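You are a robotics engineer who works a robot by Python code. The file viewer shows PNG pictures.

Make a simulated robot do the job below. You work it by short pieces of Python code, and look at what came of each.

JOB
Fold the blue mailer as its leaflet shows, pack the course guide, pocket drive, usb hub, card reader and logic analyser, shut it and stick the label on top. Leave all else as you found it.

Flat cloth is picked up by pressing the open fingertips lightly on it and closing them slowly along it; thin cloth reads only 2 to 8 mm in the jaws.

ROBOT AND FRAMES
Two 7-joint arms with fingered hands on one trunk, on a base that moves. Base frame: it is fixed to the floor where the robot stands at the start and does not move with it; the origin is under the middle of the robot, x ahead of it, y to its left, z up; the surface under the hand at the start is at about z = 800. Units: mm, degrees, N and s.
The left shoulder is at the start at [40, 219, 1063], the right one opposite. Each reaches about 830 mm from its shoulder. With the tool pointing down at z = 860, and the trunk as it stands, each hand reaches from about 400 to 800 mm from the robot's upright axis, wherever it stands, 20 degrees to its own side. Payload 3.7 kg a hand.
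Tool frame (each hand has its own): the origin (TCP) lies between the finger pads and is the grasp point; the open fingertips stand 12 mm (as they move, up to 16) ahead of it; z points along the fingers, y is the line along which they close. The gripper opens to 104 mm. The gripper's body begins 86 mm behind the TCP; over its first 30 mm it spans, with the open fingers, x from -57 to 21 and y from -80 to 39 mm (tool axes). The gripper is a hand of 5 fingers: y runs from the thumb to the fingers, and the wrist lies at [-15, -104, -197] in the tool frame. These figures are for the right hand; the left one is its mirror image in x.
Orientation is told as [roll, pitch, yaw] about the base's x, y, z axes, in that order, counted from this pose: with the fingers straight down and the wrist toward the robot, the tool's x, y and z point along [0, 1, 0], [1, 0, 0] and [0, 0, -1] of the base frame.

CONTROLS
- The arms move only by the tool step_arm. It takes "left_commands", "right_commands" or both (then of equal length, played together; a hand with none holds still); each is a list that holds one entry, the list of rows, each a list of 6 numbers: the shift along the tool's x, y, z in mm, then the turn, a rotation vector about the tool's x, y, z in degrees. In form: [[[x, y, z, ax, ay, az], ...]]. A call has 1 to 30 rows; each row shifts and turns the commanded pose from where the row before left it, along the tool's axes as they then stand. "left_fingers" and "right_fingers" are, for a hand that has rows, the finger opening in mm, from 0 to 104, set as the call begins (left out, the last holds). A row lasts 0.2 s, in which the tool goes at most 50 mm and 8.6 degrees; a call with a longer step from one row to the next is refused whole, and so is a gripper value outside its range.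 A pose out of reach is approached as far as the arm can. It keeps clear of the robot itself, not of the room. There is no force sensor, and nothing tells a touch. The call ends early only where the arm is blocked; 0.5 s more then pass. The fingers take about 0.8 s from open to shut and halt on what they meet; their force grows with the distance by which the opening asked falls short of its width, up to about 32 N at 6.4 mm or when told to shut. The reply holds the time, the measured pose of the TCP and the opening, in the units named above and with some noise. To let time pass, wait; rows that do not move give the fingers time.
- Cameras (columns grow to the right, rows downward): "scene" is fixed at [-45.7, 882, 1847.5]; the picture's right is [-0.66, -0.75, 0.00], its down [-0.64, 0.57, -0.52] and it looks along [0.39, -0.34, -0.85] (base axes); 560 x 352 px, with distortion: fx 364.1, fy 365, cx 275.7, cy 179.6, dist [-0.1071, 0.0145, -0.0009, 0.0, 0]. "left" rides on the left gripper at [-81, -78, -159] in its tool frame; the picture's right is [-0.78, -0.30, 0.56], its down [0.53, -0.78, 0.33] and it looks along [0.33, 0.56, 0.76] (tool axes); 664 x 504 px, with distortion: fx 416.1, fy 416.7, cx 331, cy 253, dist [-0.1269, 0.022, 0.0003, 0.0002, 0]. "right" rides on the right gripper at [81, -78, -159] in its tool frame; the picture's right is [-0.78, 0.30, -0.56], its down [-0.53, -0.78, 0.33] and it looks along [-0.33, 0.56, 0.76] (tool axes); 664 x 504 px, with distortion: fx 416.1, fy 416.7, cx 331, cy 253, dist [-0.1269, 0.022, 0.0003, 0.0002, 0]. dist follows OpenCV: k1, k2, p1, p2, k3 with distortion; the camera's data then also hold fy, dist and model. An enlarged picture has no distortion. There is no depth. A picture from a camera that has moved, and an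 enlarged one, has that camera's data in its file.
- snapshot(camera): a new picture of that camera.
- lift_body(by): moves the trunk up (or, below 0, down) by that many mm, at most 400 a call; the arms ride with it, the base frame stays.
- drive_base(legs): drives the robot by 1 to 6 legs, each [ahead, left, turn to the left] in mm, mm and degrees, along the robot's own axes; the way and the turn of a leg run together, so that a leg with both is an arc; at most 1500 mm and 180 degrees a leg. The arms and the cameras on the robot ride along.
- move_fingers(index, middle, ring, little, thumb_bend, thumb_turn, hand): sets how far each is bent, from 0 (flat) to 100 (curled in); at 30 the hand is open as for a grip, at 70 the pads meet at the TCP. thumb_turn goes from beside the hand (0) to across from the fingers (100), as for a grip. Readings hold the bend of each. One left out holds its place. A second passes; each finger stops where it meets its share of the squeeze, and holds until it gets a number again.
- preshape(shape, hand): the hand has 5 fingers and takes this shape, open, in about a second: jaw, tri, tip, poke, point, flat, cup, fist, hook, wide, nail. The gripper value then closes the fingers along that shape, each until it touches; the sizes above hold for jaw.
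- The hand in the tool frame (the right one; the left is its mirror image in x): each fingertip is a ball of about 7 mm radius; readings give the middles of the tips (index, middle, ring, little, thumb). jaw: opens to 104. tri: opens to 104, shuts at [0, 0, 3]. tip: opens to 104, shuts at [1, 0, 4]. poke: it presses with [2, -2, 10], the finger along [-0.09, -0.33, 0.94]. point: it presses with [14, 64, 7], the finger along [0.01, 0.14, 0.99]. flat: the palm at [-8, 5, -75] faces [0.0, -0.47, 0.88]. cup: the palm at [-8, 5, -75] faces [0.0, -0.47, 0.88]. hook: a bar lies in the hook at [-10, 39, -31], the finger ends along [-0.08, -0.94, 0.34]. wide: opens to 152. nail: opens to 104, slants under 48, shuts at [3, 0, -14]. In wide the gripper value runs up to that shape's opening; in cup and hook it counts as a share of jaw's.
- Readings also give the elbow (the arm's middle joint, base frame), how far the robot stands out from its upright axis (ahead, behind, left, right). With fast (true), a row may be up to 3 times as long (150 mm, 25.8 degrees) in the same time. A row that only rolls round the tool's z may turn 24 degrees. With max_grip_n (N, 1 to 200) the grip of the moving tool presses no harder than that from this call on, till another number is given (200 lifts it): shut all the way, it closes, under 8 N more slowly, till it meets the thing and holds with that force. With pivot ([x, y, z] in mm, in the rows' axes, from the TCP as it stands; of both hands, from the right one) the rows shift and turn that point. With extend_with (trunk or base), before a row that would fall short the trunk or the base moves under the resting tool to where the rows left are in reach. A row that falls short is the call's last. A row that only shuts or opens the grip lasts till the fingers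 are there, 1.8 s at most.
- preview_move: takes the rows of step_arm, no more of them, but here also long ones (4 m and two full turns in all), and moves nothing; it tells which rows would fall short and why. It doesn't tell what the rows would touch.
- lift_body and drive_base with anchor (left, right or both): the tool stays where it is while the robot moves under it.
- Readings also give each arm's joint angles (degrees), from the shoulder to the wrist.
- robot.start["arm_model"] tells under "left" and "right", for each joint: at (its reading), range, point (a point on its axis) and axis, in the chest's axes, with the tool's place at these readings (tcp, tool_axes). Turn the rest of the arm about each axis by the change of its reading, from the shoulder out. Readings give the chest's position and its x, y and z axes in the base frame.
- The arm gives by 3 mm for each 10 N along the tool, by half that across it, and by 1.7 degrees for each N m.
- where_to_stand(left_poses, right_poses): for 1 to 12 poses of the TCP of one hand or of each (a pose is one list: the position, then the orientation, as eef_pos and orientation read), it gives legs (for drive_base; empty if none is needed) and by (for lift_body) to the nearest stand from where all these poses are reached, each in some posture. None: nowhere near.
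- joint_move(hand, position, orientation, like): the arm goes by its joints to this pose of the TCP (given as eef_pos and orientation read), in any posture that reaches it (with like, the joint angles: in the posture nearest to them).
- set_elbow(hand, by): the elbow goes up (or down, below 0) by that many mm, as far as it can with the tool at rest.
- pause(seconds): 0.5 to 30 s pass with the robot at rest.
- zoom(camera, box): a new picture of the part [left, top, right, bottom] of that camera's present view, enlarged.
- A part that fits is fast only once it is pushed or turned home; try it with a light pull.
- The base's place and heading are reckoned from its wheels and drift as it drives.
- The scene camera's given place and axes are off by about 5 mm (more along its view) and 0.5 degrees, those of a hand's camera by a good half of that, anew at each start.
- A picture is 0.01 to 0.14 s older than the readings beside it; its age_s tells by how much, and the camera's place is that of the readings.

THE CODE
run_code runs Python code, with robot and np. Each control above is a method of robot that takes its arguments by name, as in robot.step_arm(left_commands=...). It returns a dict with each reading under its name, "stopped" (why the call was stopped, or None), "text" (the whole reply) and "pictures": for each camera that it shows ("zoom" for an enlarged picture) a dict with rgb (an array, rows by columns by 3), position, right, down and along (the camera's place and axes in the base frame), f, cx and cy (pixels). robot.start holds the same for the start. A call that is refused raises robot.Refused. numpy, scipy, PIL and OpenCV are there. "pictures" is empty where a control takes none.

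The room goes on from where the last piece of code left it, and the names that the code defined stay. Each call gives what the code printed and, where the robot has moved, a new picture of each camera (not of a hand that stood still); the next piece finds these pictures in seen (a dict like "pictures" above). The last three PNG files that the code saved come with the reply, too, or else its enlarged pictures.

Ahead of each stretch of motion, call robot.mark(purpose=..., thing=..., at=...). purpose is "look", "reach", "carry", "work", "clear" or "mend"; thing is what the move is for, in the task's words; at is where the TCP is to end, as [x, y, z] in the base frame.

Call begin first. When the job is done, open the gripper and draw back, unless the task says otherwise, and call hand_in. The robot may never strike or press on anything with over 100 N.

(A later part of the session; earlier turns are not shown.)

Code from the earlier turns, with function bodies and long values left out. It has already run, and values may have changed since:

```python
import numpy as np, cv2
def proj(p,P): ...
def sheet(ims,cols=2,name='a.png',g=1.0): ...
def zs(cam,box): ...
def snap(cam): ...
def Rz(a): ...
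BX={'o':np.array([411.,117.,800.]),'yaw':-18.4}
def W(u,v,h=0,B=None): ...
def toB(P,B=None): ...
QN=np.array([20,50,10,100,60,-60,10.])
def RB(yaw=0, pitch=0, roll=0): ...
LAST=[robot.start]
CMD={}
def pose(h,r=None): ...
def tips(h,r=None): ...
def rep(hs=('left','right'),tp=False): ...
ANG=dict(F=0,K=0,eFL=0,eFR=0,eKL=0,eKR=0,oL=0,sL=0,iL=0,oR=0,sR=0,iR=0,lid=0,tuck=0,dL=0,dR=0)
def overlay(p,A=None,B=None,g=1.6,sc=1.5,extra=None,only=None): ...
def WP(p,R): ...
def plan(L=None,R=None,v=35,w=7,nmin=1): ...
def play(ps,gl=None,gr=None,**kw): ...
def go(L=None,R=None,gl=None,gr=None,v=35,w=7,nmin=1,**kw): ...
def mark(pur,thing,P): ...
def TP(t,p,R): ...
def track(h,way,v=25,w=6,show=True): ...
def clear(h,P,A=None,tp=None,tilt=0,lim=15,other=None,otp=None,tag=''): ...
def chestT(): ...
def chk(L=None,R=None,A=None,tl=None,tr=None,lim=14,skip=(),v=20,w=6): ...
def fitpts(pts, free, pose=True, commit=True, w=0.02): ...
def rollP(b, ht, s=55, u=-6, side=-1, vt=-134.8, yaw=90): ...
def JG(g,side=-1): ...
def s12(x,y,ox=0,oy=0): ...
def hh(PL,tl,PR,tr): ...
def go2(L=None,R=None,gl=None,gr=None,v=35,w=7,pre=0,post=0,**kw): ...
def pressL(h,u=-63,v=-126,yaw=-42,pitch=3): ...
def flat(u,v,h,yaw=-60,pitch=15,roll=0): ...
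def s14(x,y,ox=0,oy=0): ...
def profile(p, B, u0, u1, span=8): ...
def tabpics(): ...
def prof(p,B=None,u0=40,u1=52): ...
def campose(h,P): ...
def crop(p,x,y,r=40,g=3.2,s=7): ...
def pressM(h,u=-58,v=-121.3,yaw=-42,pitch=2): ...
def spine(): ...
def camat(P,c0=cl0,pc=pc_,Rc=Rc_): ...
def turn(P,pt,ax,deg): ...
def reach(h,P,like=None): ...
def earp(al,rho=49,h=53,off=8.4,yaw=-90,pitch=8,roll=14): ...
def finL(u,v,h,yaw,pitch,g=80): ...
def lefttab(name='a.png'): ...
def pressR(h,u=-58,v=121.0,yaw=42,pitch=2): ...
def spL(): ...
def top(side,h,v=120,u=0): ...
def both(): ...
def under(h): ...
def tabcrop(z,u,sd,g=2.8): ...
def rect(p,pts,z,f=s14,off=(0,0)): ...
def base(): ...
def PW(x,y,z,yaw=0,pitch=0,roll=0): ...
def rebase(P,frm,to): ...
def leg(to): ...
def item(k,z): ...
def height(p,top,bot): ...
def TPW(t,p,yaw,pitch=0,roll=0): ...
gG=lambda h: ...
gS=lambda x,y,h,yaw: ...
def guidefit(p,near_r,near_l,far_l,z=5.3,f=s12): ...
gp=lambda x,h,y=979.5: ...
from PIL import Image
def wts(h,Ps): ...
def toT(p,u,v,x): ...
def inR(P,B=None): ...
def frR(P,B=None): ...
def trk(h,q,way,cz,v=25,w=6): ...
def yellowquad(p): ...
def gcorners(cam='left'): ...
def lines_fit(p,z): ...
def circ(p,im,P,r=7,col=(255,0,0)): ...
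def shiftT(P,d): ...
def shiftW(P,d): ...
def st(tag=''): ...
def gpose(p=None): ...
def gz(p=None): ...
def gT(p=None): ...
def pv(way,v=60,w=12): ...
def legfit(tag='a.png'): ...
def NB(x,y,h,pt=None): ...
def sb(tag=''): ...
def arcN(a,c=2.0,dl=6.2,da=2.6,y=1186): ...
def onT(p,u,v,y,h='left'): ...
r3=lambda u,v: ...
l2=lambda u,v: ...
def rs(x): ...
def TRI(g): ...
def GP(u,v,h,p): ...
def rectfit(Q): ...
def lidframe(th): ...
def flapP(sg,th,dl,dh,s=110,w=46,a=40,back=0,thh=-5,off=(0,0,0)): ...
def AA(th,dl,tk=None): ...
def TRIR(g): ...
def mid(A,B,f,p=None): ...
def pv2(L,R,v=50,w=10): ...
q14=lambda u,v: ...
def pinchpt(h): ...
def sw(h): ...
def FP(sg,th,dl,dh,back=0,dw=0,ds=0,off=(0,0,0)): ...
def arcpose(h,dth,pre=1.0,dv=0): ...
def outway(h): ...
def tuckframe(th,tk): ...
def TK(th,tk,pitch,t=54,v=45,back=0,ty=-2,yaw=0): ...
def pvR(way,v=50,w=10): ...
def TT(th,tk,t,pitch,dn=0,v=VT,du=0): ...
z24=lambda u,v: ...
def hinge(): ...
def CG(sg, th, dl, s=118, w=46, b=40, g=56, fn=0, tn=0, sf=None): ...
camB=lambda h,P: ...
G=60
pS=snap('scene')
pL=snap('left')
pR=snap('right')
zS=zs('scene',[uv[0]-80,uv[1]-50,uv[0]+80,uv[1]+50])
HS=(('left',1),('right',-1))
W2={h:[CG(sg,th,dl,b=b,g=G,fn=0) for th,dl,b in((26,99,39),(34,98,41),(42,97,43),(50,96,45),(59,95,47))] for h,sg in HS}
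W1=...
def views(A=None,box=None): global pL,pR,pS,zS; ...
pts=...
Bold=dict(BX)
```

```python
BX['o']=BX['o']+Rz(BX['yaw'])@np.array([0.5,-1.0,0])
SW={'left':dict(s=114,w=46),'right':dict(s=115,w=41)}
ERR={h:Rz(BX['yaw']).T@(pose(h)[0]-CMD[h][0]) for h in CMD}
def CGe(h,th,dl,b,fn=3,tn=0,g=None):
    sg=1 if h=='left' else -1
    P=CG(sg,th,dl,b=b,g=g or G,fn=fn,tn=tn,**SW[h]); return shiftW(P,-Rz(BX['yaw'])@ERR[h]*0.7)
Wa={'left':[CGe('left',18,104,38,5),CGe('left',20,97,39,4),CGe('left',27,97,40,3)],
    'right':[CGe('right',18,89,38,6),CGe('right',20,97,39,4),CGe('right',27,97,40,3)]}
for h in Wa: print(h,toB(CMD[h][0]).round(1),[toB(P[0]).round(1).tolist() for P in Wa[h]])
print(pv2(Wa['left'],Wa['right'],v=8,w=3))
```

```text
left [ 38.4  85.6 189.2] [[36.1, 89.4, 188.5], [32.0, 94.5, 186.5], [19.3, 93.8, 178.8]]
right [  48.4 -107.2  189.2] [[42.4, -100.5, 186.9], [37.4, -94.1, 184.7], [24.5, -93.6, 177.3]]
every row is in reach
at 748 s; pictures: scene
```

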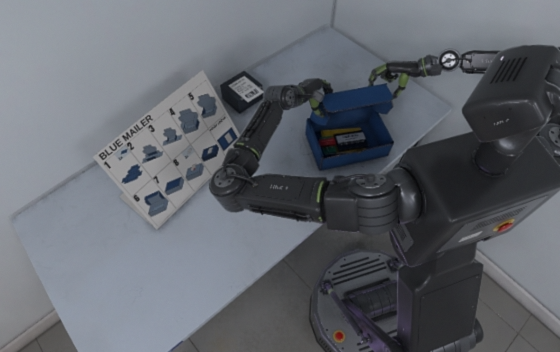

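```python
mark('work','lid of the blue mailer',Wa['right'][-1])
ok=go(Wa['left'],Wa['right'],v=6,w=3)
rep(tp=True)
views(AA(27,95))
```

```text
t 749.5 stopped None chest [-44.7, 347.1, 1213.3]
left B [ 18.3  96.3 177.3] err [-1.   2.5 -1.5] 0.2 gap 59.4 q [ 51  56 -58 103 104 -38 -17] elbow [ 329  698 1106]
   tipsB [[37.6, 65.1, 190.5], [50.2, 76.8, 183.9], [31.2, 143.9, 214.6], [39.4, 153.8, 215.8], [-8.8, 118.4, 160.5]] 
   tipsT [[-9.5, 37.6, 4.0], [8.9, 36.7, 3.8], [24.6, -7.6, -56.2], [36.0, -7.6, -62.3], [-0.3, -38.7, 3.7]] [47.0, 47.0, 95.0, 96.0, 47.0, 99.0]
right B [ 20.5 -91.2 177.4] err [-4.1  2.4  0.1] 0.4 gap 60.8 q [  96   50 -117  106  -52   11  158] elbow [   2 -170 1227]
   tipsB [[37.1, -58.4, 189.1], [51.4, -67.4, 183.0], [37.9, -135.1, 216.8], [45.9, -144.9, 216.8], [-3.6, -115.9, 163.0]] 
   tipsT [[8.8, 37.4, 3.9], [-9.2, 38.1, 4.4], [-24.4, -6.9, -56.0], [-35.9, -8.7, -61.0], [0.5, -37.3, 2.7]] [47.0, 46.0, 95.0, 96.0, 46.0, 100.0]
at 750 s; pictures: scene, right, left, b.png, a.png
```

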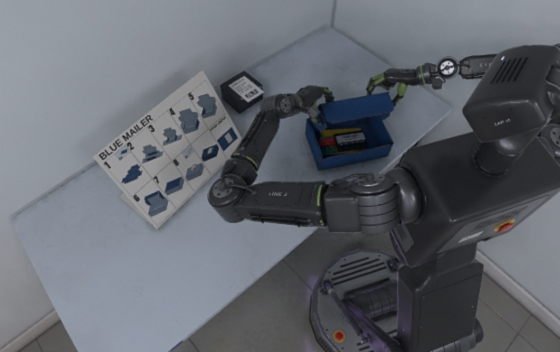

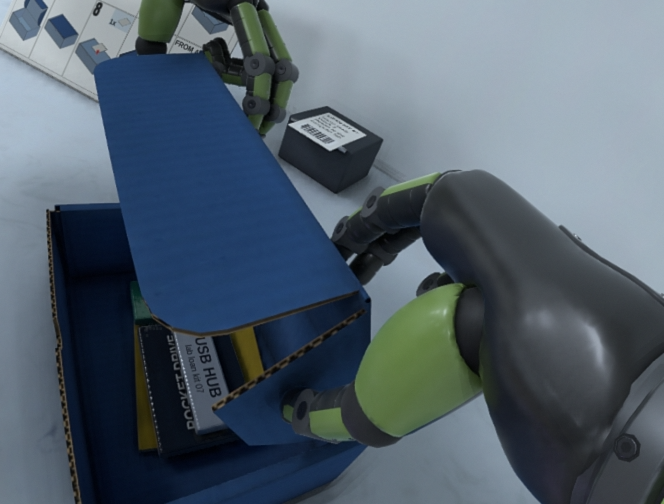

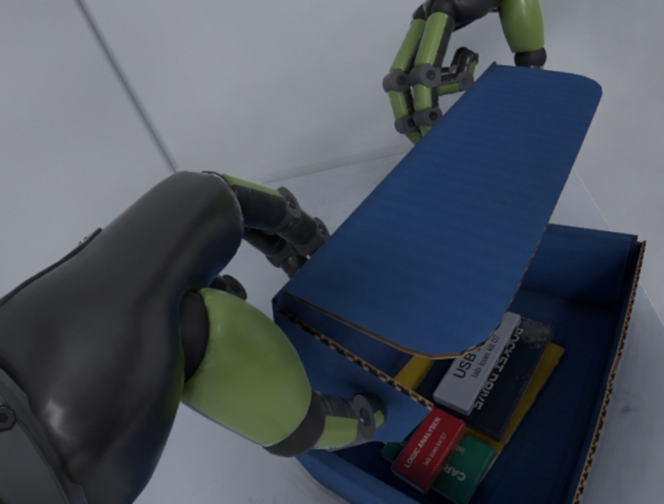

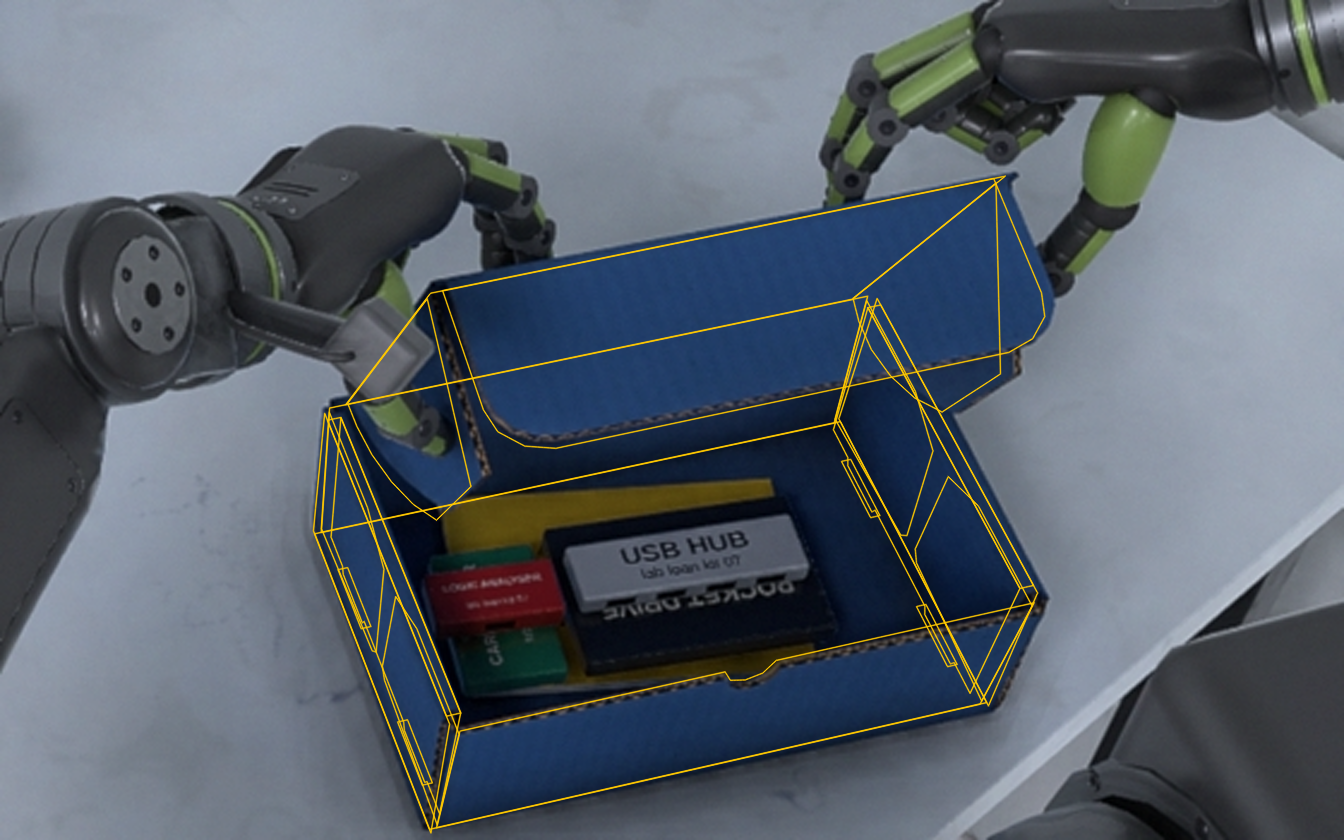

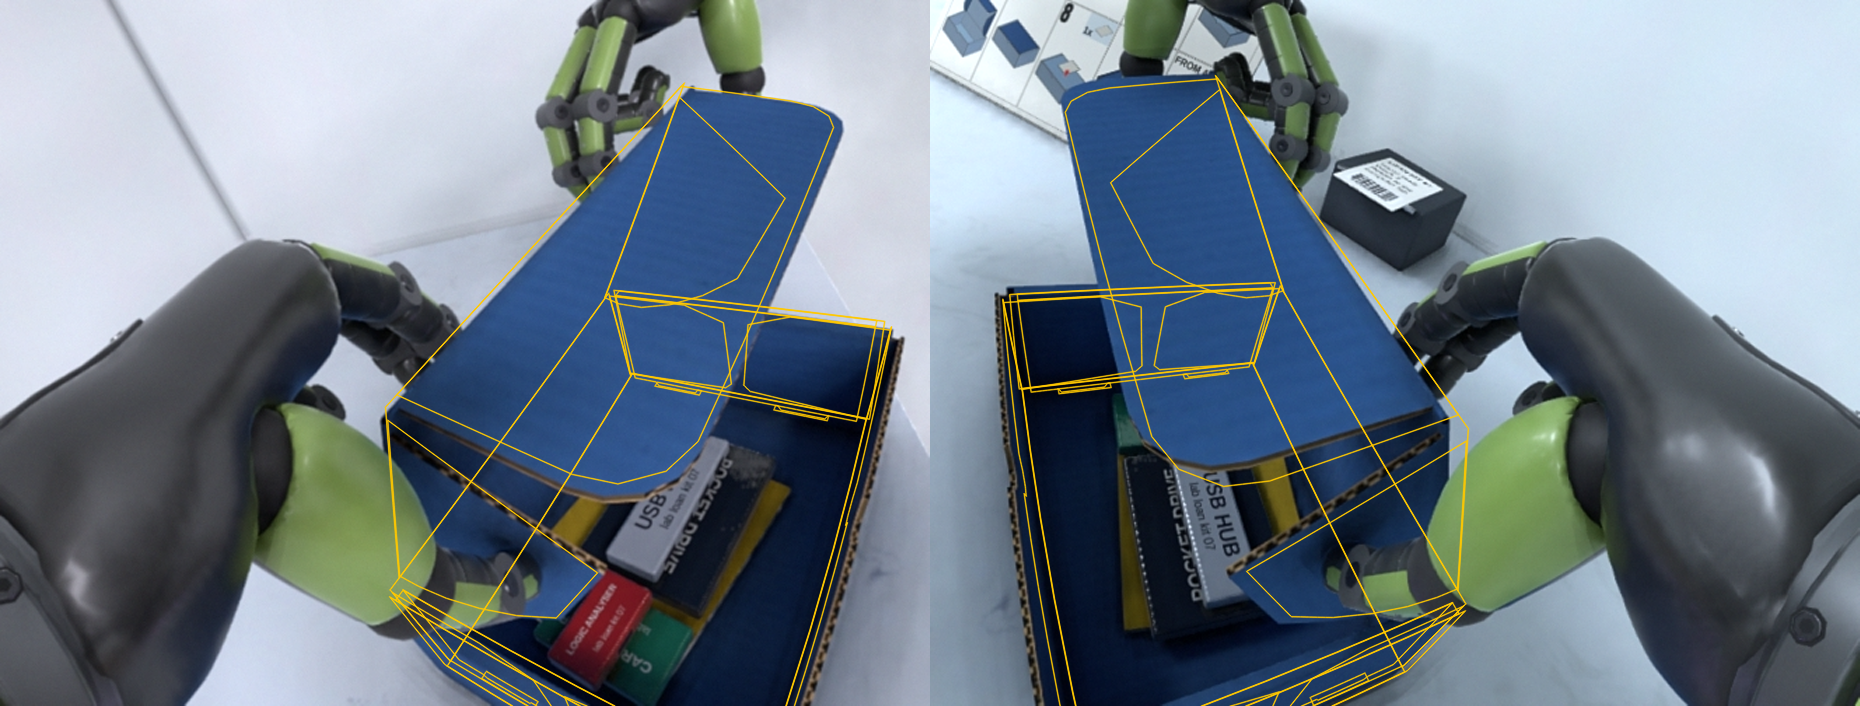

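```python
pts=[(pL,'lid',1,(495,62)),(pL,'lid',2,(273,300)),(pL,'dL',6,(431,410)),(pL,'F',1,(644,242)),(pL,'oR',1,(637,236)),
(pR,'lid',1,(370,296)),(pR,'lid',2,(205,52)),(pR,'dR',6,(214,408)),(pR,'dR',5,(248,445)),(pR,'F',7,(48,210)),(pR,'oL',1,(55,205))]
Bold=dict(BX)
fitpts(pts,['lid','dL','dR'])
print('moved',toB(BX['o'],Bold).round(1),BX['yaw']-Bold['yaw'])
ERR={h:Rz(BX['yaw']).T@(pose(h)[0]-CMD[h][0]) for h in CMD}
th0=ANG['lid']-(90-ANG['K']); H,es,n=lidframe(th0)
for h in CMD:
    T=np.array([toB(t) for t in tips(h)])-H; print(h,'index',(T[0]@es).round(1),(T[0]@n).round(1),'thumb',(T[4]@es).round(1),(T[4]@n).round(1),T[4][1].round(1))
Wb={h:[CGe(h,th,dl,b,3) for th,dl,b in((34,96,41),(42,96,43),(50,95,45),(59,94,47))] for h in CMD}
for h in Wb: print(h,toB(CMD[h][0]).round(1),[toB(P[0]).round(1).tolist() for P in Wb[h]])
print(pv2(Wb['left'],Wb['right'],v=8,w=3))
```

```text
res mm [1.8 1.4 1.3 2.9 1.6 1.4 3.9 1.3 0.8 1.9 0.7] [384.  184.1 -27.9] {'lid': 30.2, 'dL': 99.2, 'dR': 90.9}
moved [-3.4  4.6  0. ] -0.9788127353438725
left index 119.6 -8.4 thumb 114.2 47.4 113.7
right index 117.6 -9.1 thumb 112.3 38.1 -120.5
left [ 21.2  89.6 178.8] [[8.6, 95.2, 168.6], [-2.7, 95.3, 156.7], [-12.2, 96.1, 143.5], [-20.6, 97.0, 127.2]]
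right [ 29.6 -97.7 177.3] [[12.4, -96.1, 169.7], [0.8, -96.2, 158.1], [-9.1, -96.9, 145.0], [-18.0, -97.7, 128.8]]
every row is in reach
at 750 s; pictures: scene
```

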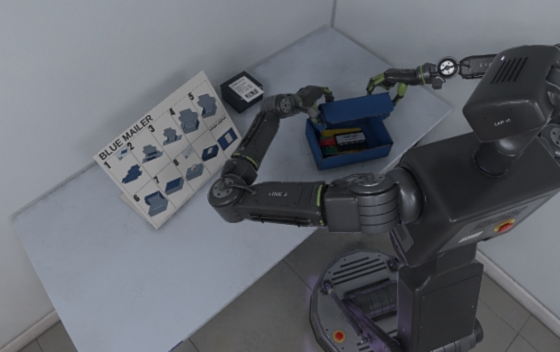

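```python
SW={'left':dict(s=114,w=47),'right':dict(s=113,w=39)}
Wb={'left':[CGe('left',th,dl,b,3) for th,dl,b in((34,98,41),(42,97,43),(50,97,45),(59,96,47))],
    'right':[CGe('right',th,dl,b,3) for th,dl,b in((34,93,41),(42,93,43),(50,93,45),(59,92,47))]}
mark('work','lid of the blue mailer',Wb['right'][-1])
ok=go(Wb['left'],Wb['right'],v=7,w=3)
rep(tp=True)
views({**AA(59,95),'dR':91})
```

```text
t 752.0 stopped None chest [-45.0, 346.2, 1212.0]
left B [-22.3  98.9 125.5] err [-1.3  2.9 -1.2] 0.2 gap 51.3 q [ 14  55 -34 108 127 -28 -76] elbow [ 243  732 1030]
   tipsB [[-14.9, 70.8, 146.2], [-2.4, 82.6, 144.0], [-24.3, 151.1, 164.9], [-19.0, 161.5, 167.7], [-35.8, 119.3, 100.8]] 
   tipsT [[-9.4, 34.2, 3.8], [7.5, 30.7, 3.0], [25.5, -5.7, -60.0], [35.5, -8.0, -66.2], [0.2, -34.7, 1.4]] [49.0, 51.0, 98.0, 99.0, 50.0, 100.0]
right B [-20.1 -98.  129.1] err [-4.5  0.   0.3] 0.3 gap 61.8 q [  82   56 -119  118  -68  -15  137] elbow [ -33 -178 1176]
   tipsB [[-13.7, -64.5, 147.3], [2.7, -72.0, 148.2], [-18.0, -142.2, 171.8], [-10.0, -151.3, 175.4], [-32.7, -123.1, 104.4]] 
   tipsT [[8.8, 37.4, 3.9], [-9.2, 38.1, 4.4], [-24.4, -6.9, -56.0], [-35.9, -8.7, -61.0], [0.9, -37.2, 3.7]] [47.0, 46.0, 95.0, 96.0, 45.0, 99.0]
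at 752 s; pictures: scene, right, left, b.png, a.png
```

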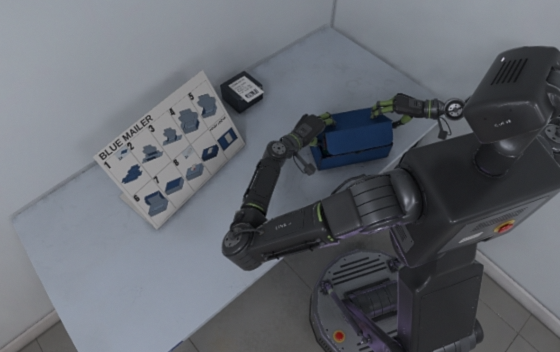

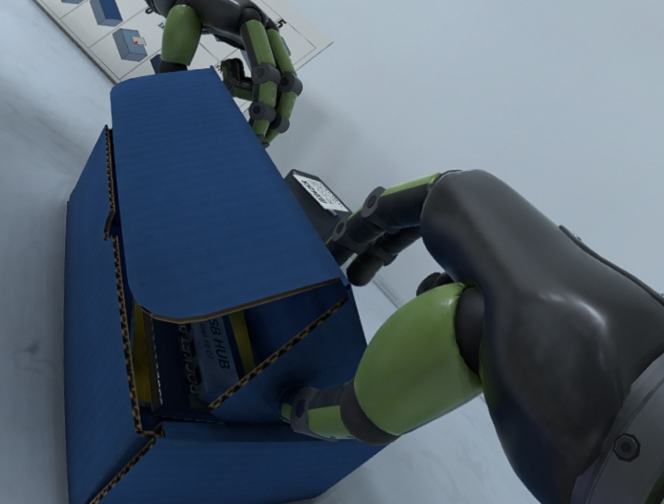

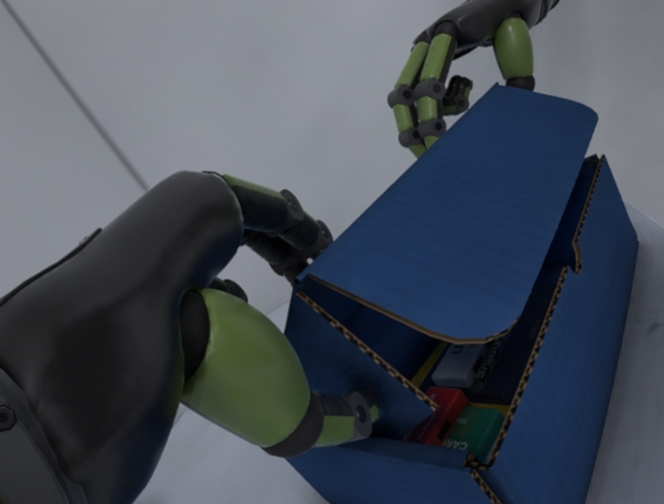

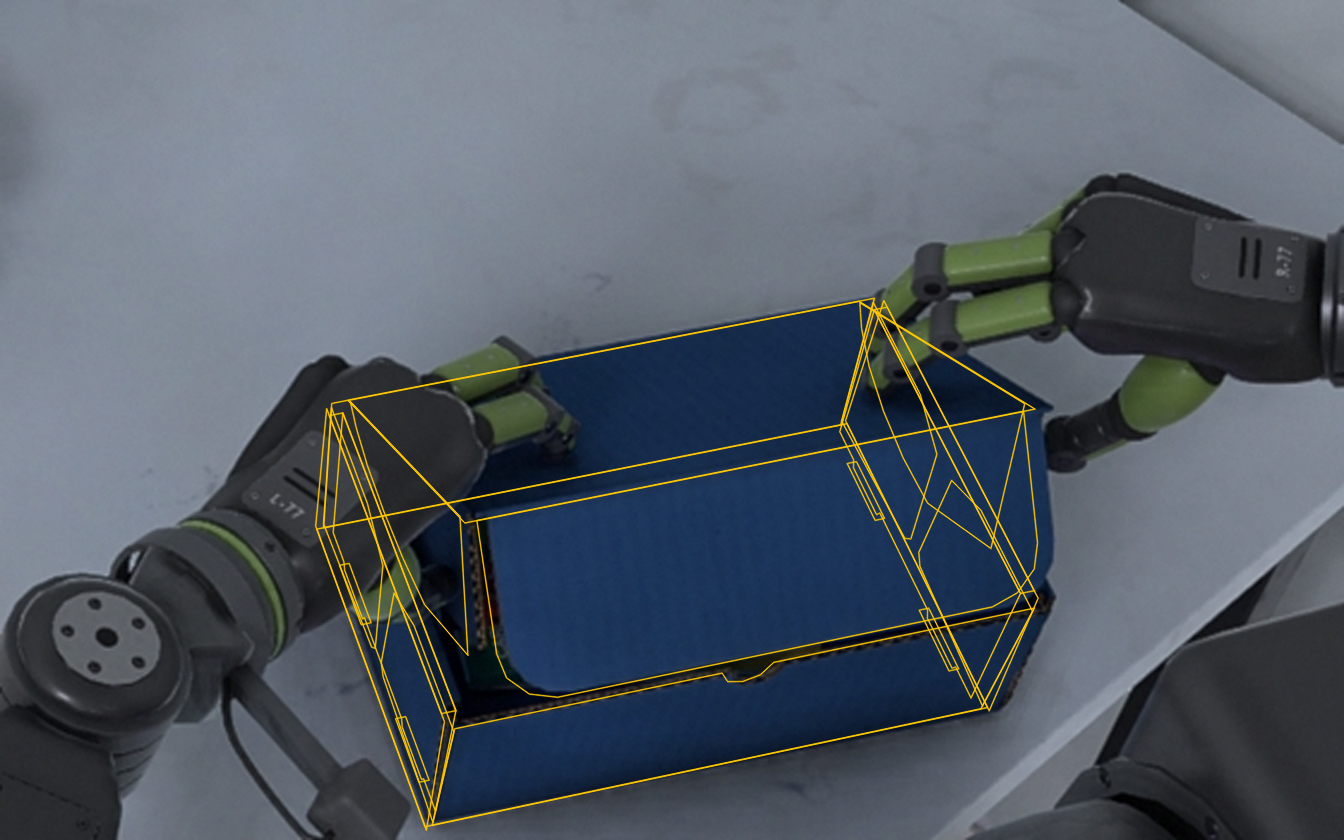

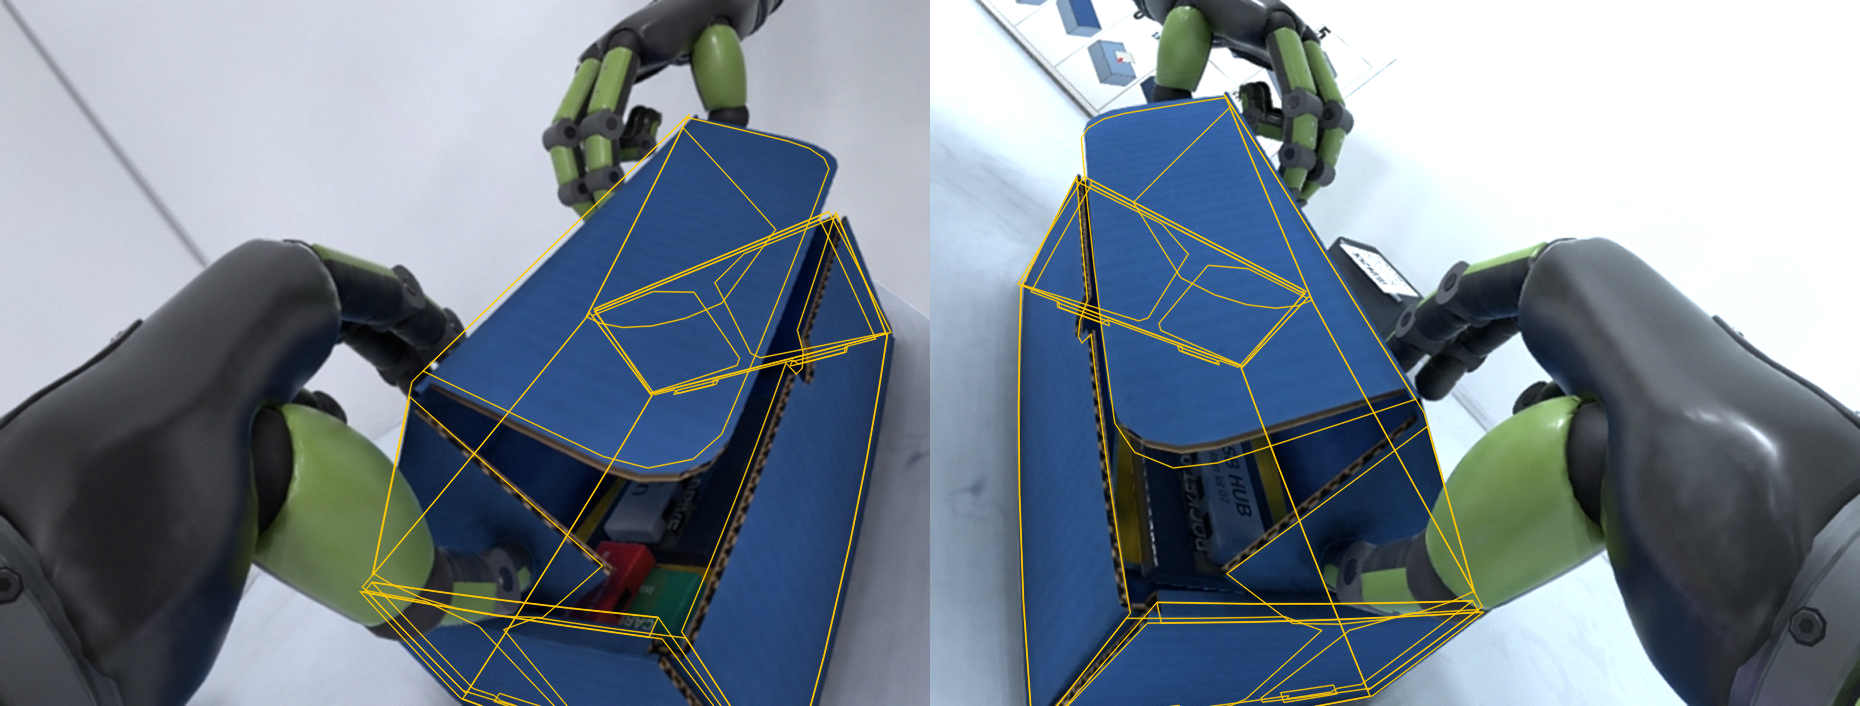

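```python
pts=[(pL,'lid',1,(497,83)),(pL,'lid',2,(297,281)),(pL,'dL',6,(436,409)),(pL,'F',1,(604,156)),(pL,'F',7,(480,466)),(pL,'oR',0,(638,240)),
(pR,'lid',1,(350,284)),(pR,'lid',2,(211,67)),(pR,'dR',6,(210,406)),(pR,'F',1,(143,433)),(pR,'F',7,(108,125)),(pR,'oL',0,(67,203))]
Bold=dict(BX)
fitpts(pts,['lid','dL','dR','F'])
print('moved',toB(BX['o'],Bold).round(1),BX['yaw']-Bold['yaw'])
zl=zs('left',[330,60,660,500]); zr=zs('right',[40,60,370,500])
sheet([overlay(zl,g=1.8,sc=1.4),overlay(zr,g=1.8,sc=1.4)],2,'b.png')
def LT(th,tk,pitch,t=52,v=0,dn=0,g=60,yaw=0):
    # right thumb on the tuck's outer face at t; returns pose and how far the fingertips stand off the lid
    C,d,no=tuckframe(th,tk); P=TP((0,-g/2-7,2.9),C+t*d+(8.2+dn)*no+[0,v,0],RB(yaw,pitch))
    H,es,n=lidframe(th); f=toB(P[0]+P[1]@np.array([0,g/2+7,4.]))-H
    return P,round(float(f@es),1),round(float(-f@n-8.2),1)
for g in (60,70):
  for th,tk in((60,75),(60,90),(60,105),(66,105)):
    print(g,th,tk,[(p,)+LT(th,tk,p,g=g)[1:] for p in(10,15,20,25,30,35,40)])
```

```text
res mm [2.2 2.5 4.1 5.9 3.4 1.5 3.4 1.7 1.8 2.6 1.1 2. ] [385.2 185.2 -28.8] {'lid': 62.9, 'dL': 96.4, 'dR': 90.7, 'F': 85.6}
moved [0.6 1.6 0. ] -0.8424045456233742
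60 60 75 [(10, 123.0, -9.6), (15, 127.3, -4.8), (20, 132.0, -0.3), (25, 137.0, 3.7), (30, 142.4, 7.2), (35, 148.1, 10.3), (40, 154.0, 12.9)]
60 60 90 [(10, 109.8, -13.5), (15, 114.1, -8.7), (20, 118.8, -4.2), (25, 123.9, -0.2), (30, 129.2, 3.3), (35, 134.9, 6.4), (40, 140.9, 9.0)]
60 60 105 [(10, 96.1, -13.8), (15, 100.4, -9.0), (20, 105.1, -4.6), (25, 110.1, -0.6), (30, 115.5, 3.0), (35, 121.2, 6.1), (40, 127.1, 8.6)]
60 66 105 [(10, 91.5, -20.1), (15, 95.3, -14.8), (20, 99.5, -9.9), (25, 104.1, -5.4), (30, 109.1, -1.3), (35, 114.4, 2.3), (40, 120.0, 5.5)]
70 60 75 [(10, 115.3, -3.2), (15, 120.2, 2.3), (20, 125.5, 7.3), (25, 131.3, 11.9), (30, 137.4, 15.9), (35, 143.9, 19.4), (40, 150.6, 22.3)]
70 60 90 [(10, 102.1, -7.0), (15, 107.0, -1.6), (20, 112.4, 3.4), (25, 118.1, 8.0), (30, 124.2, 12.0), (35, 130.7, 15.5), (40, 137.4, 18.4)]
70 60 105 [(10, 88.4, -7.4), (15, 93.3, -1.9), (20, 98.6, 3.1), (25, 104.4, 7.6), (30, 110.5, 11.6), (35, 117.0, 15.1), (40, 123.7, 18.0)]
70 66 105 [(10, 83.2, -14.5), (15, 87.5, -8.5), (20, 92.3, -3.0), (25, 97.5, 2.1), (30, 103.2, 6.8), (35, 109.3, 10.9), (40, 115.7, 14.5)]
at 752 s; pictures: b.png
```

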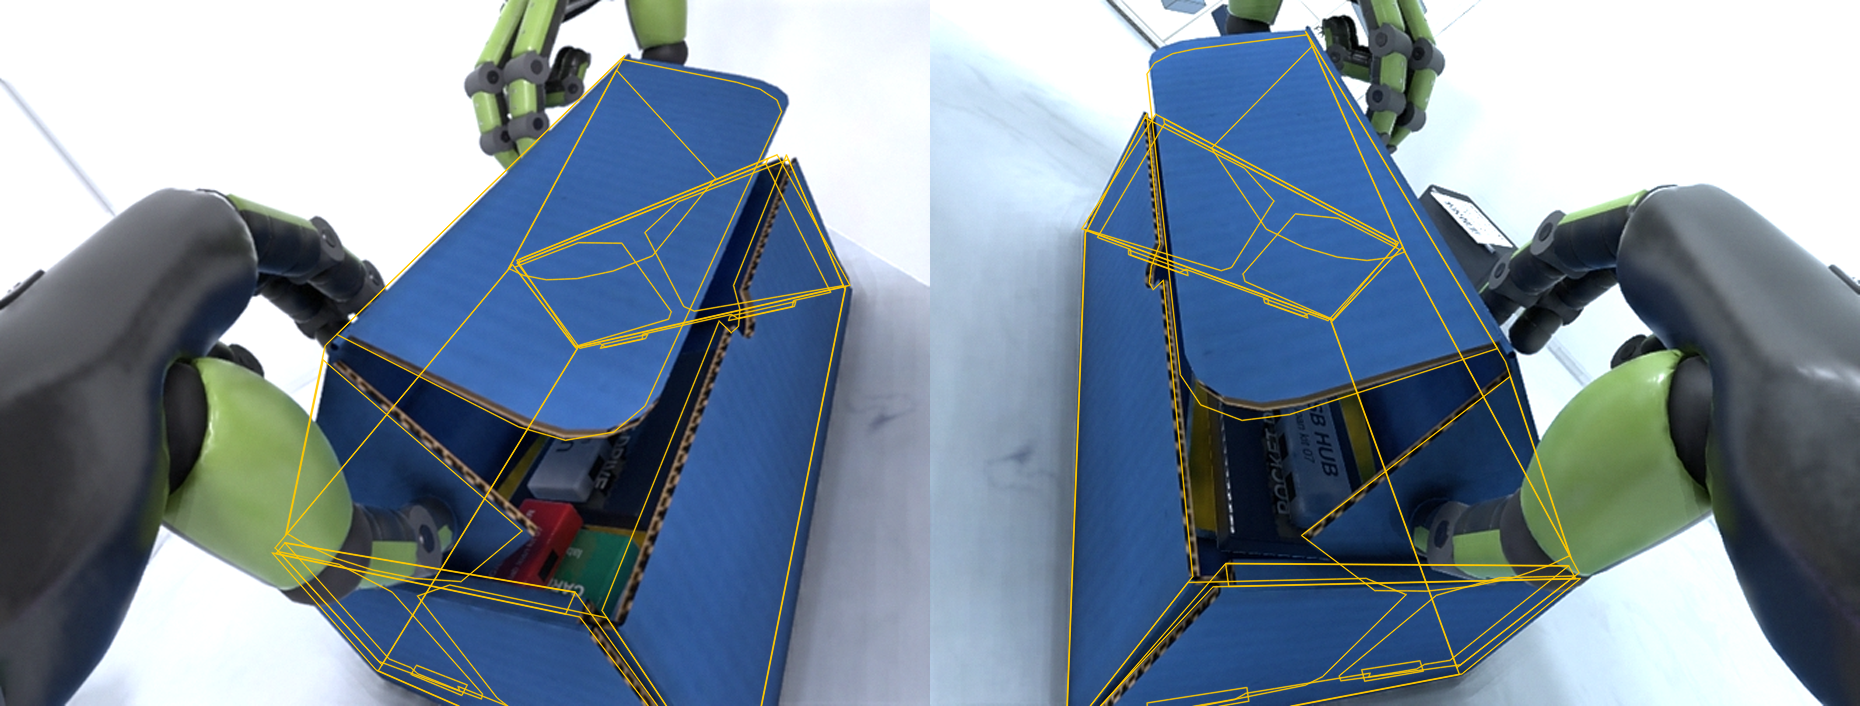

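```python
TH=59.6; ANG['dL']=ANG['dR']=88
A0=CMD['right']; T0=LT(TH,75,21,t=50,v=-2,dn=7)[0]; print(LT(TH,75,21,t=50,v=-2,dn=7)[1:],toB(T0[0]).round(1),reach('right',T0,QN))
pr=toB(A0[0])
WR=[(W(*(pr+[-2,-12,10])),A0[1]),mid(A0,T0,0.12,pr+[-14,-16,45]),mid(A0,T0,0.55,(-62,-75,190)),mid(A0,T0,0.9,(-82,-14,178)),shiftT(T0,[0,0,-18]),T0]
WL=[shiftW(CMD['left'],Rz(BX['yaw'])@np.array([0,8,0]))]
tl=np.array(LAST[0]['left_fingertips'])
chk(WL,WR,None,tl,TRIR(60),lim=22)
for P in WR: clear('right',P,None,TRIR(60),lim=20,other=WL[0],otp=tl)
o=track('right',WR); print(np.array([a[0] for a in o])[::2].round().astype(int))
print(pvR(WR))
```

```text
(139.6, 4.6) [-63.3  -2.  152.2] ([9, -10, -53, 121, -46, -93, 37], np.float64(0.0), 334)
rows 14 {('left', 'eFL'): (16, 'thumbtip', 13), ('left', 'lid'): (-1, 'indextip', 13), ('left', 'tuck'): (18, 'index', 13), ('left', 'dL'): (-8, 'thumbtip', 3), ('left', 'oL'): (13, 'thumbtip', 12), ('left', 'iL'): (13, 'thumbtip', 2), ('right', 'lid'): (5, 'indextip', 13), ('right', 'dR'): (9, 'thumbtip', 3), ('right', 'tuck'): (4, 'thumbtip', 4)}
left max err 0.0 end q [8, 49, -23, 107, 117, -35, -70] elbow [221.0, 720.0, 1003.0] min y elbow/wrist 720 497 min z elbow 1003
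    q4 107.0 107.0 q6 -35.0 -35.0
right max err 0.0 end q [10, -9, -54, 121, -45, -95, 39] elbow [-13.0, 163.0, 909.0] min y elbow/wrist -186 -21 min z elbow 909
    q4 121.0 143.0 q6 -108.0 -9.0
 right [-17, -112, 139] lid:indextip 10; dR:thumbtip 13
 right [-29, -116, 174] lid:thumbtip 17; dR:thumbtip 17
 right [-62, -75, 190] 
 right [-82, -14, 178] 
 right [-70, -2, 169] lid:indextip 16; tuck:indextip 17
 right [-63, -2, 152] lid:indextip 5; tuck:thumbtip 7
right max err 0.0 end q [10, -9, -54, 121, -45, -95, 39] elbow [-13.0, 163.0, 909.0] min y elbow/wrist -186 -21 min z elbow 909
[[  75   61 -107  121  -45   -9  112]
 [  75   62 -103  133   -8  -27   82]
 [  61   55  -88  140    0  -51   73]
 [  53   43  -79  143    0  -77   71]
 [  45   25  -75  139   -7  -99   67]
 [  26    4  -65  131  -28 -108   50]
 [  10   -9  -54  121  -45  -95   39]]
(8, 'every row is in reach')
at 752 s; pictures: scene
```

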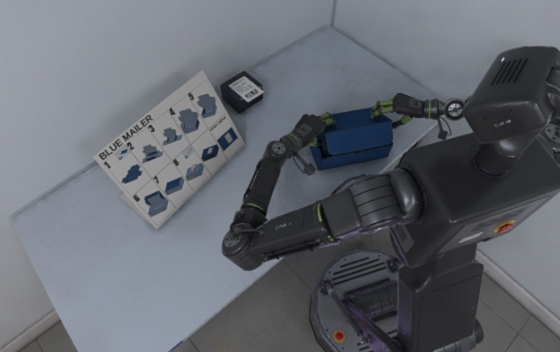

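```python
WR=[(W(*(pr+[0,-12,12])),A0[1]),mid(A0,T0,0.08,pr+[2,-16,58]),mid(A0,T0,0.35,(-14,-62,212)),mid(A0,T0,0.75,(-48,-14,205)),mid(A0,T0,0.97,(-70,-3,176)),T0]
chk(WL,WR,None,tl,TRIR(60),lim=22)
for P in WR: clear('right',P,None,TRIR(60),lim=20,other=WL[0],otp=tl)
print(pvR(WR,v=30,w=7))
```

```text
rows 15 {('left', 'eFL'): (16, 'thumbtip', 14), ('left', 'lid'): (-1, 'indextip', 14), ('left', 'tuck'): (18, 'index', 14), ('left', 'dL'): (-8, 'thumbtip', 3), ('left', 'oL'): (13, 'thumbtip', 13), ('left', 'iL'): (13, 'thumbtip', 2), ('right', 'lid'): (5, 'indextip', 14), ('right', 'dR'): (14, 'thumbtip', 0), ('right', 'tuck'): (7, 'thumbtip', 14)}
left max err 0.0 end q [8, 49, -23, 107, 117, -35, -70] elbow [221.0, 720.0, 1003.0] min y elbow/wrist 720 497 min z elbow 1003
    q4 107.0 107.0 q6 -35.0 -35.0
right max err 0.2 end q [23, -1, -63, 121, -35, -105, 51] elbow [29.0, 98.0, 924.0] min y elbow/wrist -186 -25 min z elbow 924
    q4 120.0 136.0 q6 -115.0 -7.0
 right [-15, -112, 141] lid:indextip 13; dR:thumbtip 13
 right [-13, -116, 187] 
 right [-14, -62, 212] 
 right [-48, -14, 205] 
 right [-70, -3, 176] 
 right [-63, -2, 152] lid:indextip 5; tuck:thumbtip 7
(12, 'every row is in reach')
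at 752 s; pictures: scene
```

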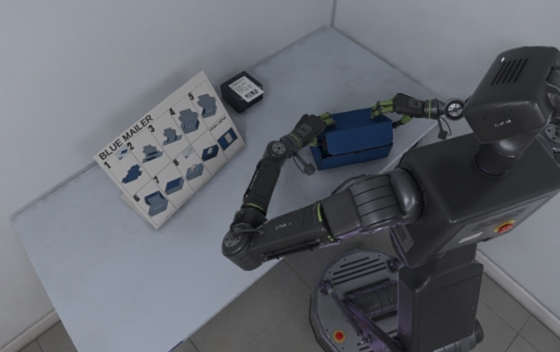

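```python
WR=[(W(*(pr+[0,-12,12])),A0[1]),mid(A0,T0,0.08,pr+[1,-16,56]),mid(A0,T0,0.38,(-18,-62,206)),mid(A0,T0,0.8,(-52,-12,196)),mid(A0,T0,0.98,(-70,-3,172)),T0]
psR=plan(R=WR,v=20,w=6)['right']
psR=[mid(A0,psR[0],0.35)]+list(psR[:-1])+[mid(psR[-2],psR[-1],0.6),psR[-1]]
psL=[mid(CMD['left'],WL[0],0.5),WL[0]]+[WL[0]]*(len(psR)-2)
mark('reach','tuck of the blue mailer',T0)
ok=play({'left':psL,'right':psR})
rep(tp=True)
views()
```

```text
t 756.5 stopped None chest [-43.5, 348.3, 1215.5]
left B [-22.5 103.  125.3] err [ 0.5  0.9 -1.4] 0.2 gap 60.0 q [ 13  55 -33 107 128 -29 -77] elbow [ 242  733 1032]
   tipsB [[-13.5, 72.9, 149.1], [2.4, 83.7, 147.3], [-24.4, 153.6, 159.5], [-18.5, 162.8, 164.9], [-37.9, 124.9, 97.3]] 
   tipsT [[-9.8, 38.1, 3.2], [9.5, 37.0, 4.1], [25.5, -7.9, -54.9], [35.4, -7.3, -62.0], [-0.1, -38.6, 2.3]] [47.0, 47.0, 95.0, 96.0, 47.0, 100.0]
right B [-67.7  -1.8 151.9] err [-4.4  0.2 -0.3] 0.2 gap 60.8 q [  88    2 -113  122   30 -109  127] elbow [ 191    8 1201]
   tipsB [[-31.5, 6.0, 161.8], [-32.8, -10.3, 161.5], [-93.4, -25.6, 199.2], [-96.8, -39.3, 207.1], [-102.1, -2.2, 135.3]] 
   tipsT [[7.7, 37.4, 3.8], [-8.6, 36.0, 3.6], [-23.7, -7.0, -53.4], [-37.4, -7.4, -62.0], [-0.3, -38.0, 3.1]] [47.0, 47.0, 95.0, 96.0, 47.0, 100.0]
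at 757 s; pictures: scene, right, left, b.png, a.png
```

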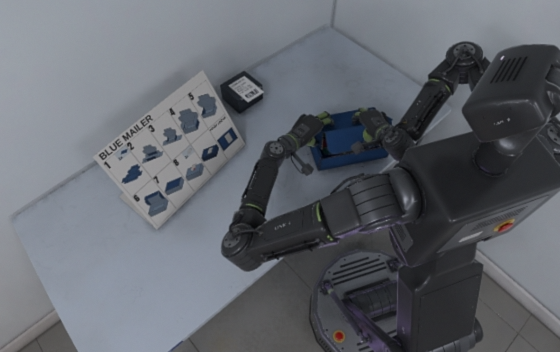

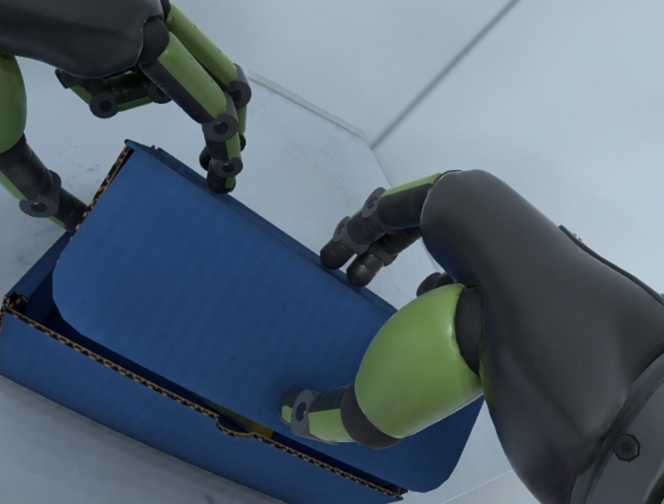

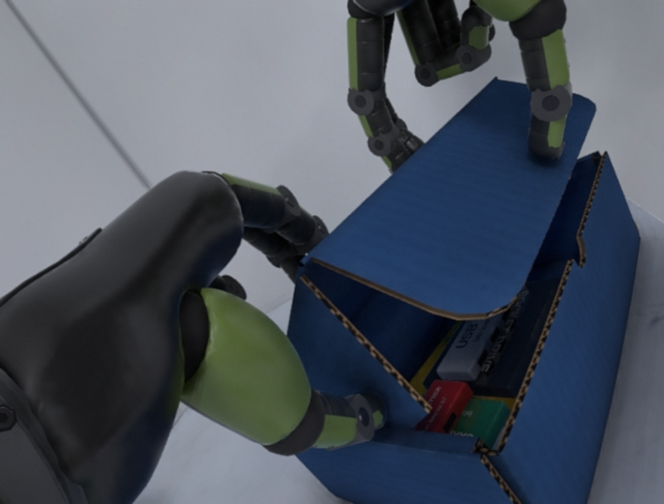

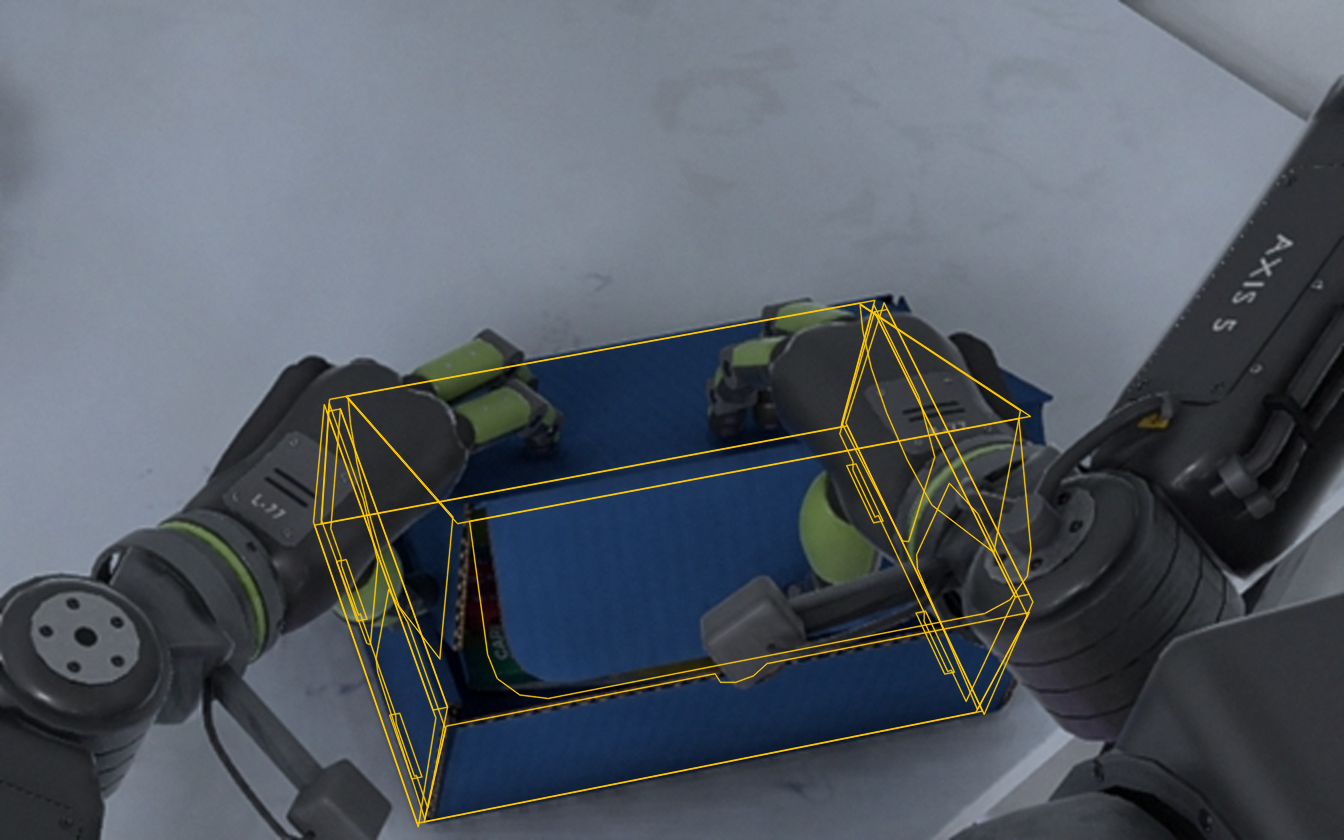

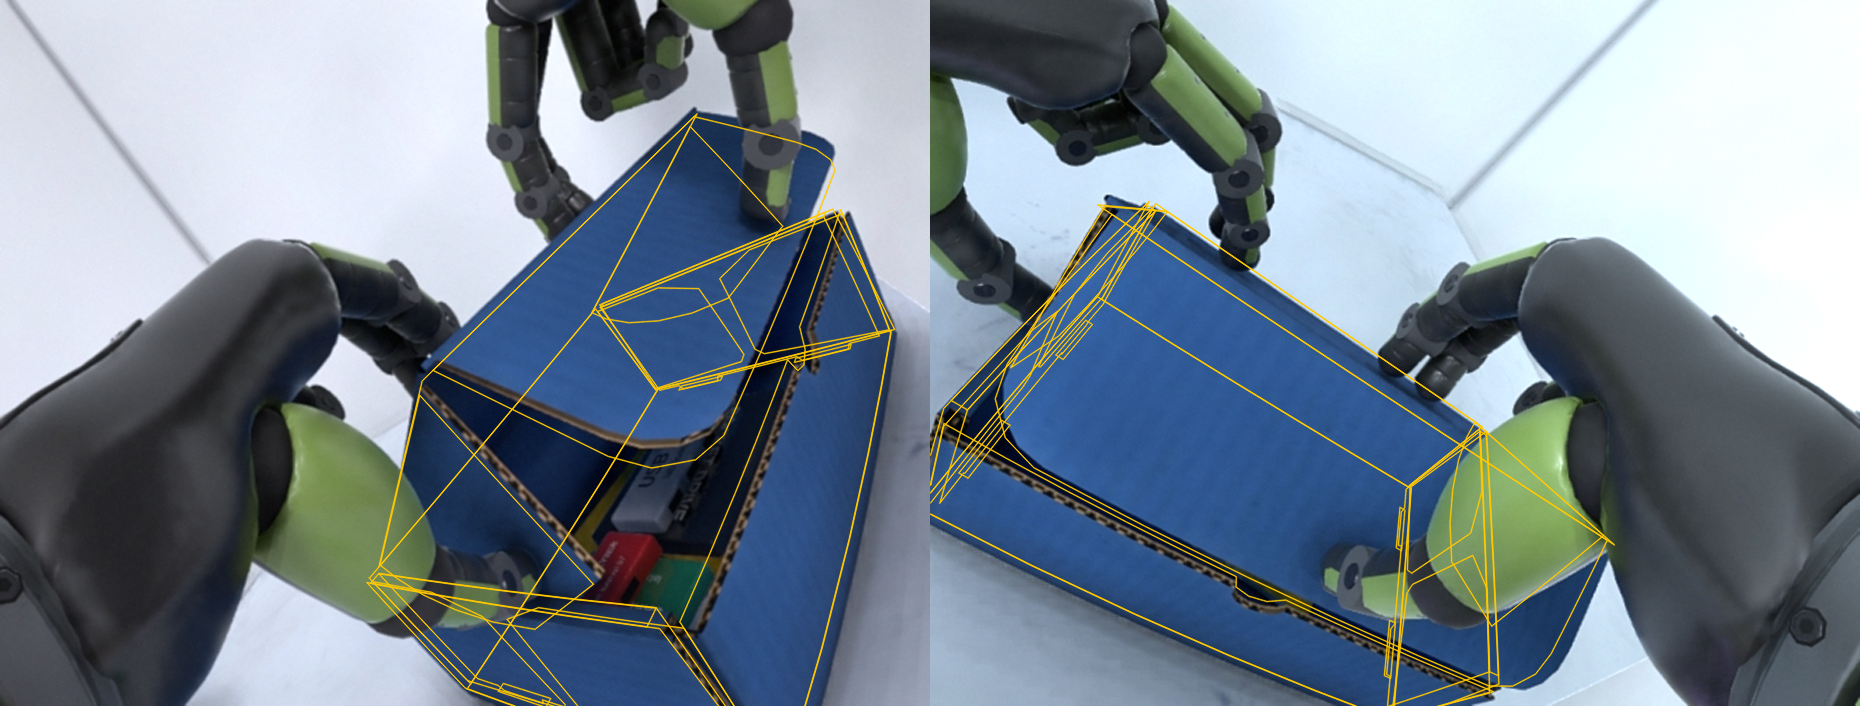

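```python
pts=[(pL,'lid',1,(496,77)),(pL,'lid',2,(301,259)),(pL,'dL',6,(430,413)),(pL,'F',1,(605,152)),(pL,'F',7,(491,454)),(pL,'oR',0,(640,237)),
(pR,'lid',2,(127,140)),(pR,'F',1,(404,494)),(pR,'F',7,(4,308)),(pR,'F',4,(237,436))]
Bold=dict(BX)
fitpts(pts,['lid','dL','F'])
print('moved',toB(BX['o'],Bold).round(1),BX['yaw']-Bold['yaw'])
TH=ANG['lid']-(90-ANG['K']); H,es,n=lidframe(TH); C,d,no=tuckframe(TH,75); print('TH',TH)
T=np.array([toB(t) for t in tips('right')]); print('fingers s,off',((T[:2]-H)@es).round(1),(-(T[:2]-H)@n-8.2).round(1),'thumb t,off',((T[4]-C)@d).round(1),((T[4]-C)@no-8.2).round(1),T[4].round(1))
BS=WP((105.5,32,54),RB(-83,12))
L0=CMD['left']; pl=toB(L0[0])
WL=[(W(*(pl+[2,14,12])),L0[1]),mid(L0,BS,0.15,pl+[30,30,32]),mid(L0,BS,0.55,(80,108,140)),mid(L0,BS,0.9,(122,55,100)),(W(116,36,62),BS[1]),BS]
chk(WL,None,None,TRI(60),TRIR(60),lim=22)
for P in WL: clear('left',P,None,TRI(60),lim=20,other=CMD['right'],otp=TRIR(60))
print(pv(WL,v=30,w=7))
sheet([overlay(pL,g=1.5,sc=1.4),overlay(pR,g=1.5,sc=1.4)],2,'a.png')
```

```text
res mm [0.9 1.7 1.9 4.2 4.5 3.  3.  1.8 0.9 6.7] [382.8 186.6 -28.2] {'lid': 61.6, 'dL': 87.8, 'F': 85.7}
moved [-2.8  0.1  0. ] 0.5290093511033618
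TH 58.23317503610228
fingers s,off [141.  142.1] [ 0.6 -0.4] thumb t,off 56.4 5.8 [-99.3  -1.4 135.3]
rows 14 {('left', 'lid'): (3, 'thumb', 13), ('left', 'dL'): (13, 'thumbtip', 0), ('left', 'K'): (3, 'thumb', 13), ('left', 'eKL'): (21, 'thumbtip', 8), ('left', 'oL'): (20, 'thumbtip', 8), ('left', 'iL'): (20, 'thumbtip', 8)}
left max err 0.0 end q [53, 17, -46, 53, 90, -71, -73] elbow [345.0, 496.0, 1042.0] min y elbow/wrist 492 293 min z elbow 1002
    q4 51.0 106.0 q6 -74.0 -38.0
 left [-17, 116, 139] lid:indextip 12; dL:thumbtip 12
 left [11, 132, 159] 
 left [80, 108, 140] 
 left [122, 55, 100] 
 left [116, 36, 62] K:thumb 13; lid:thumb 13
 left [106, 32, 54] K:thumb 3; lid:thumb 3
every row is in reach
at 757 s; pictures: scene, a.png
```

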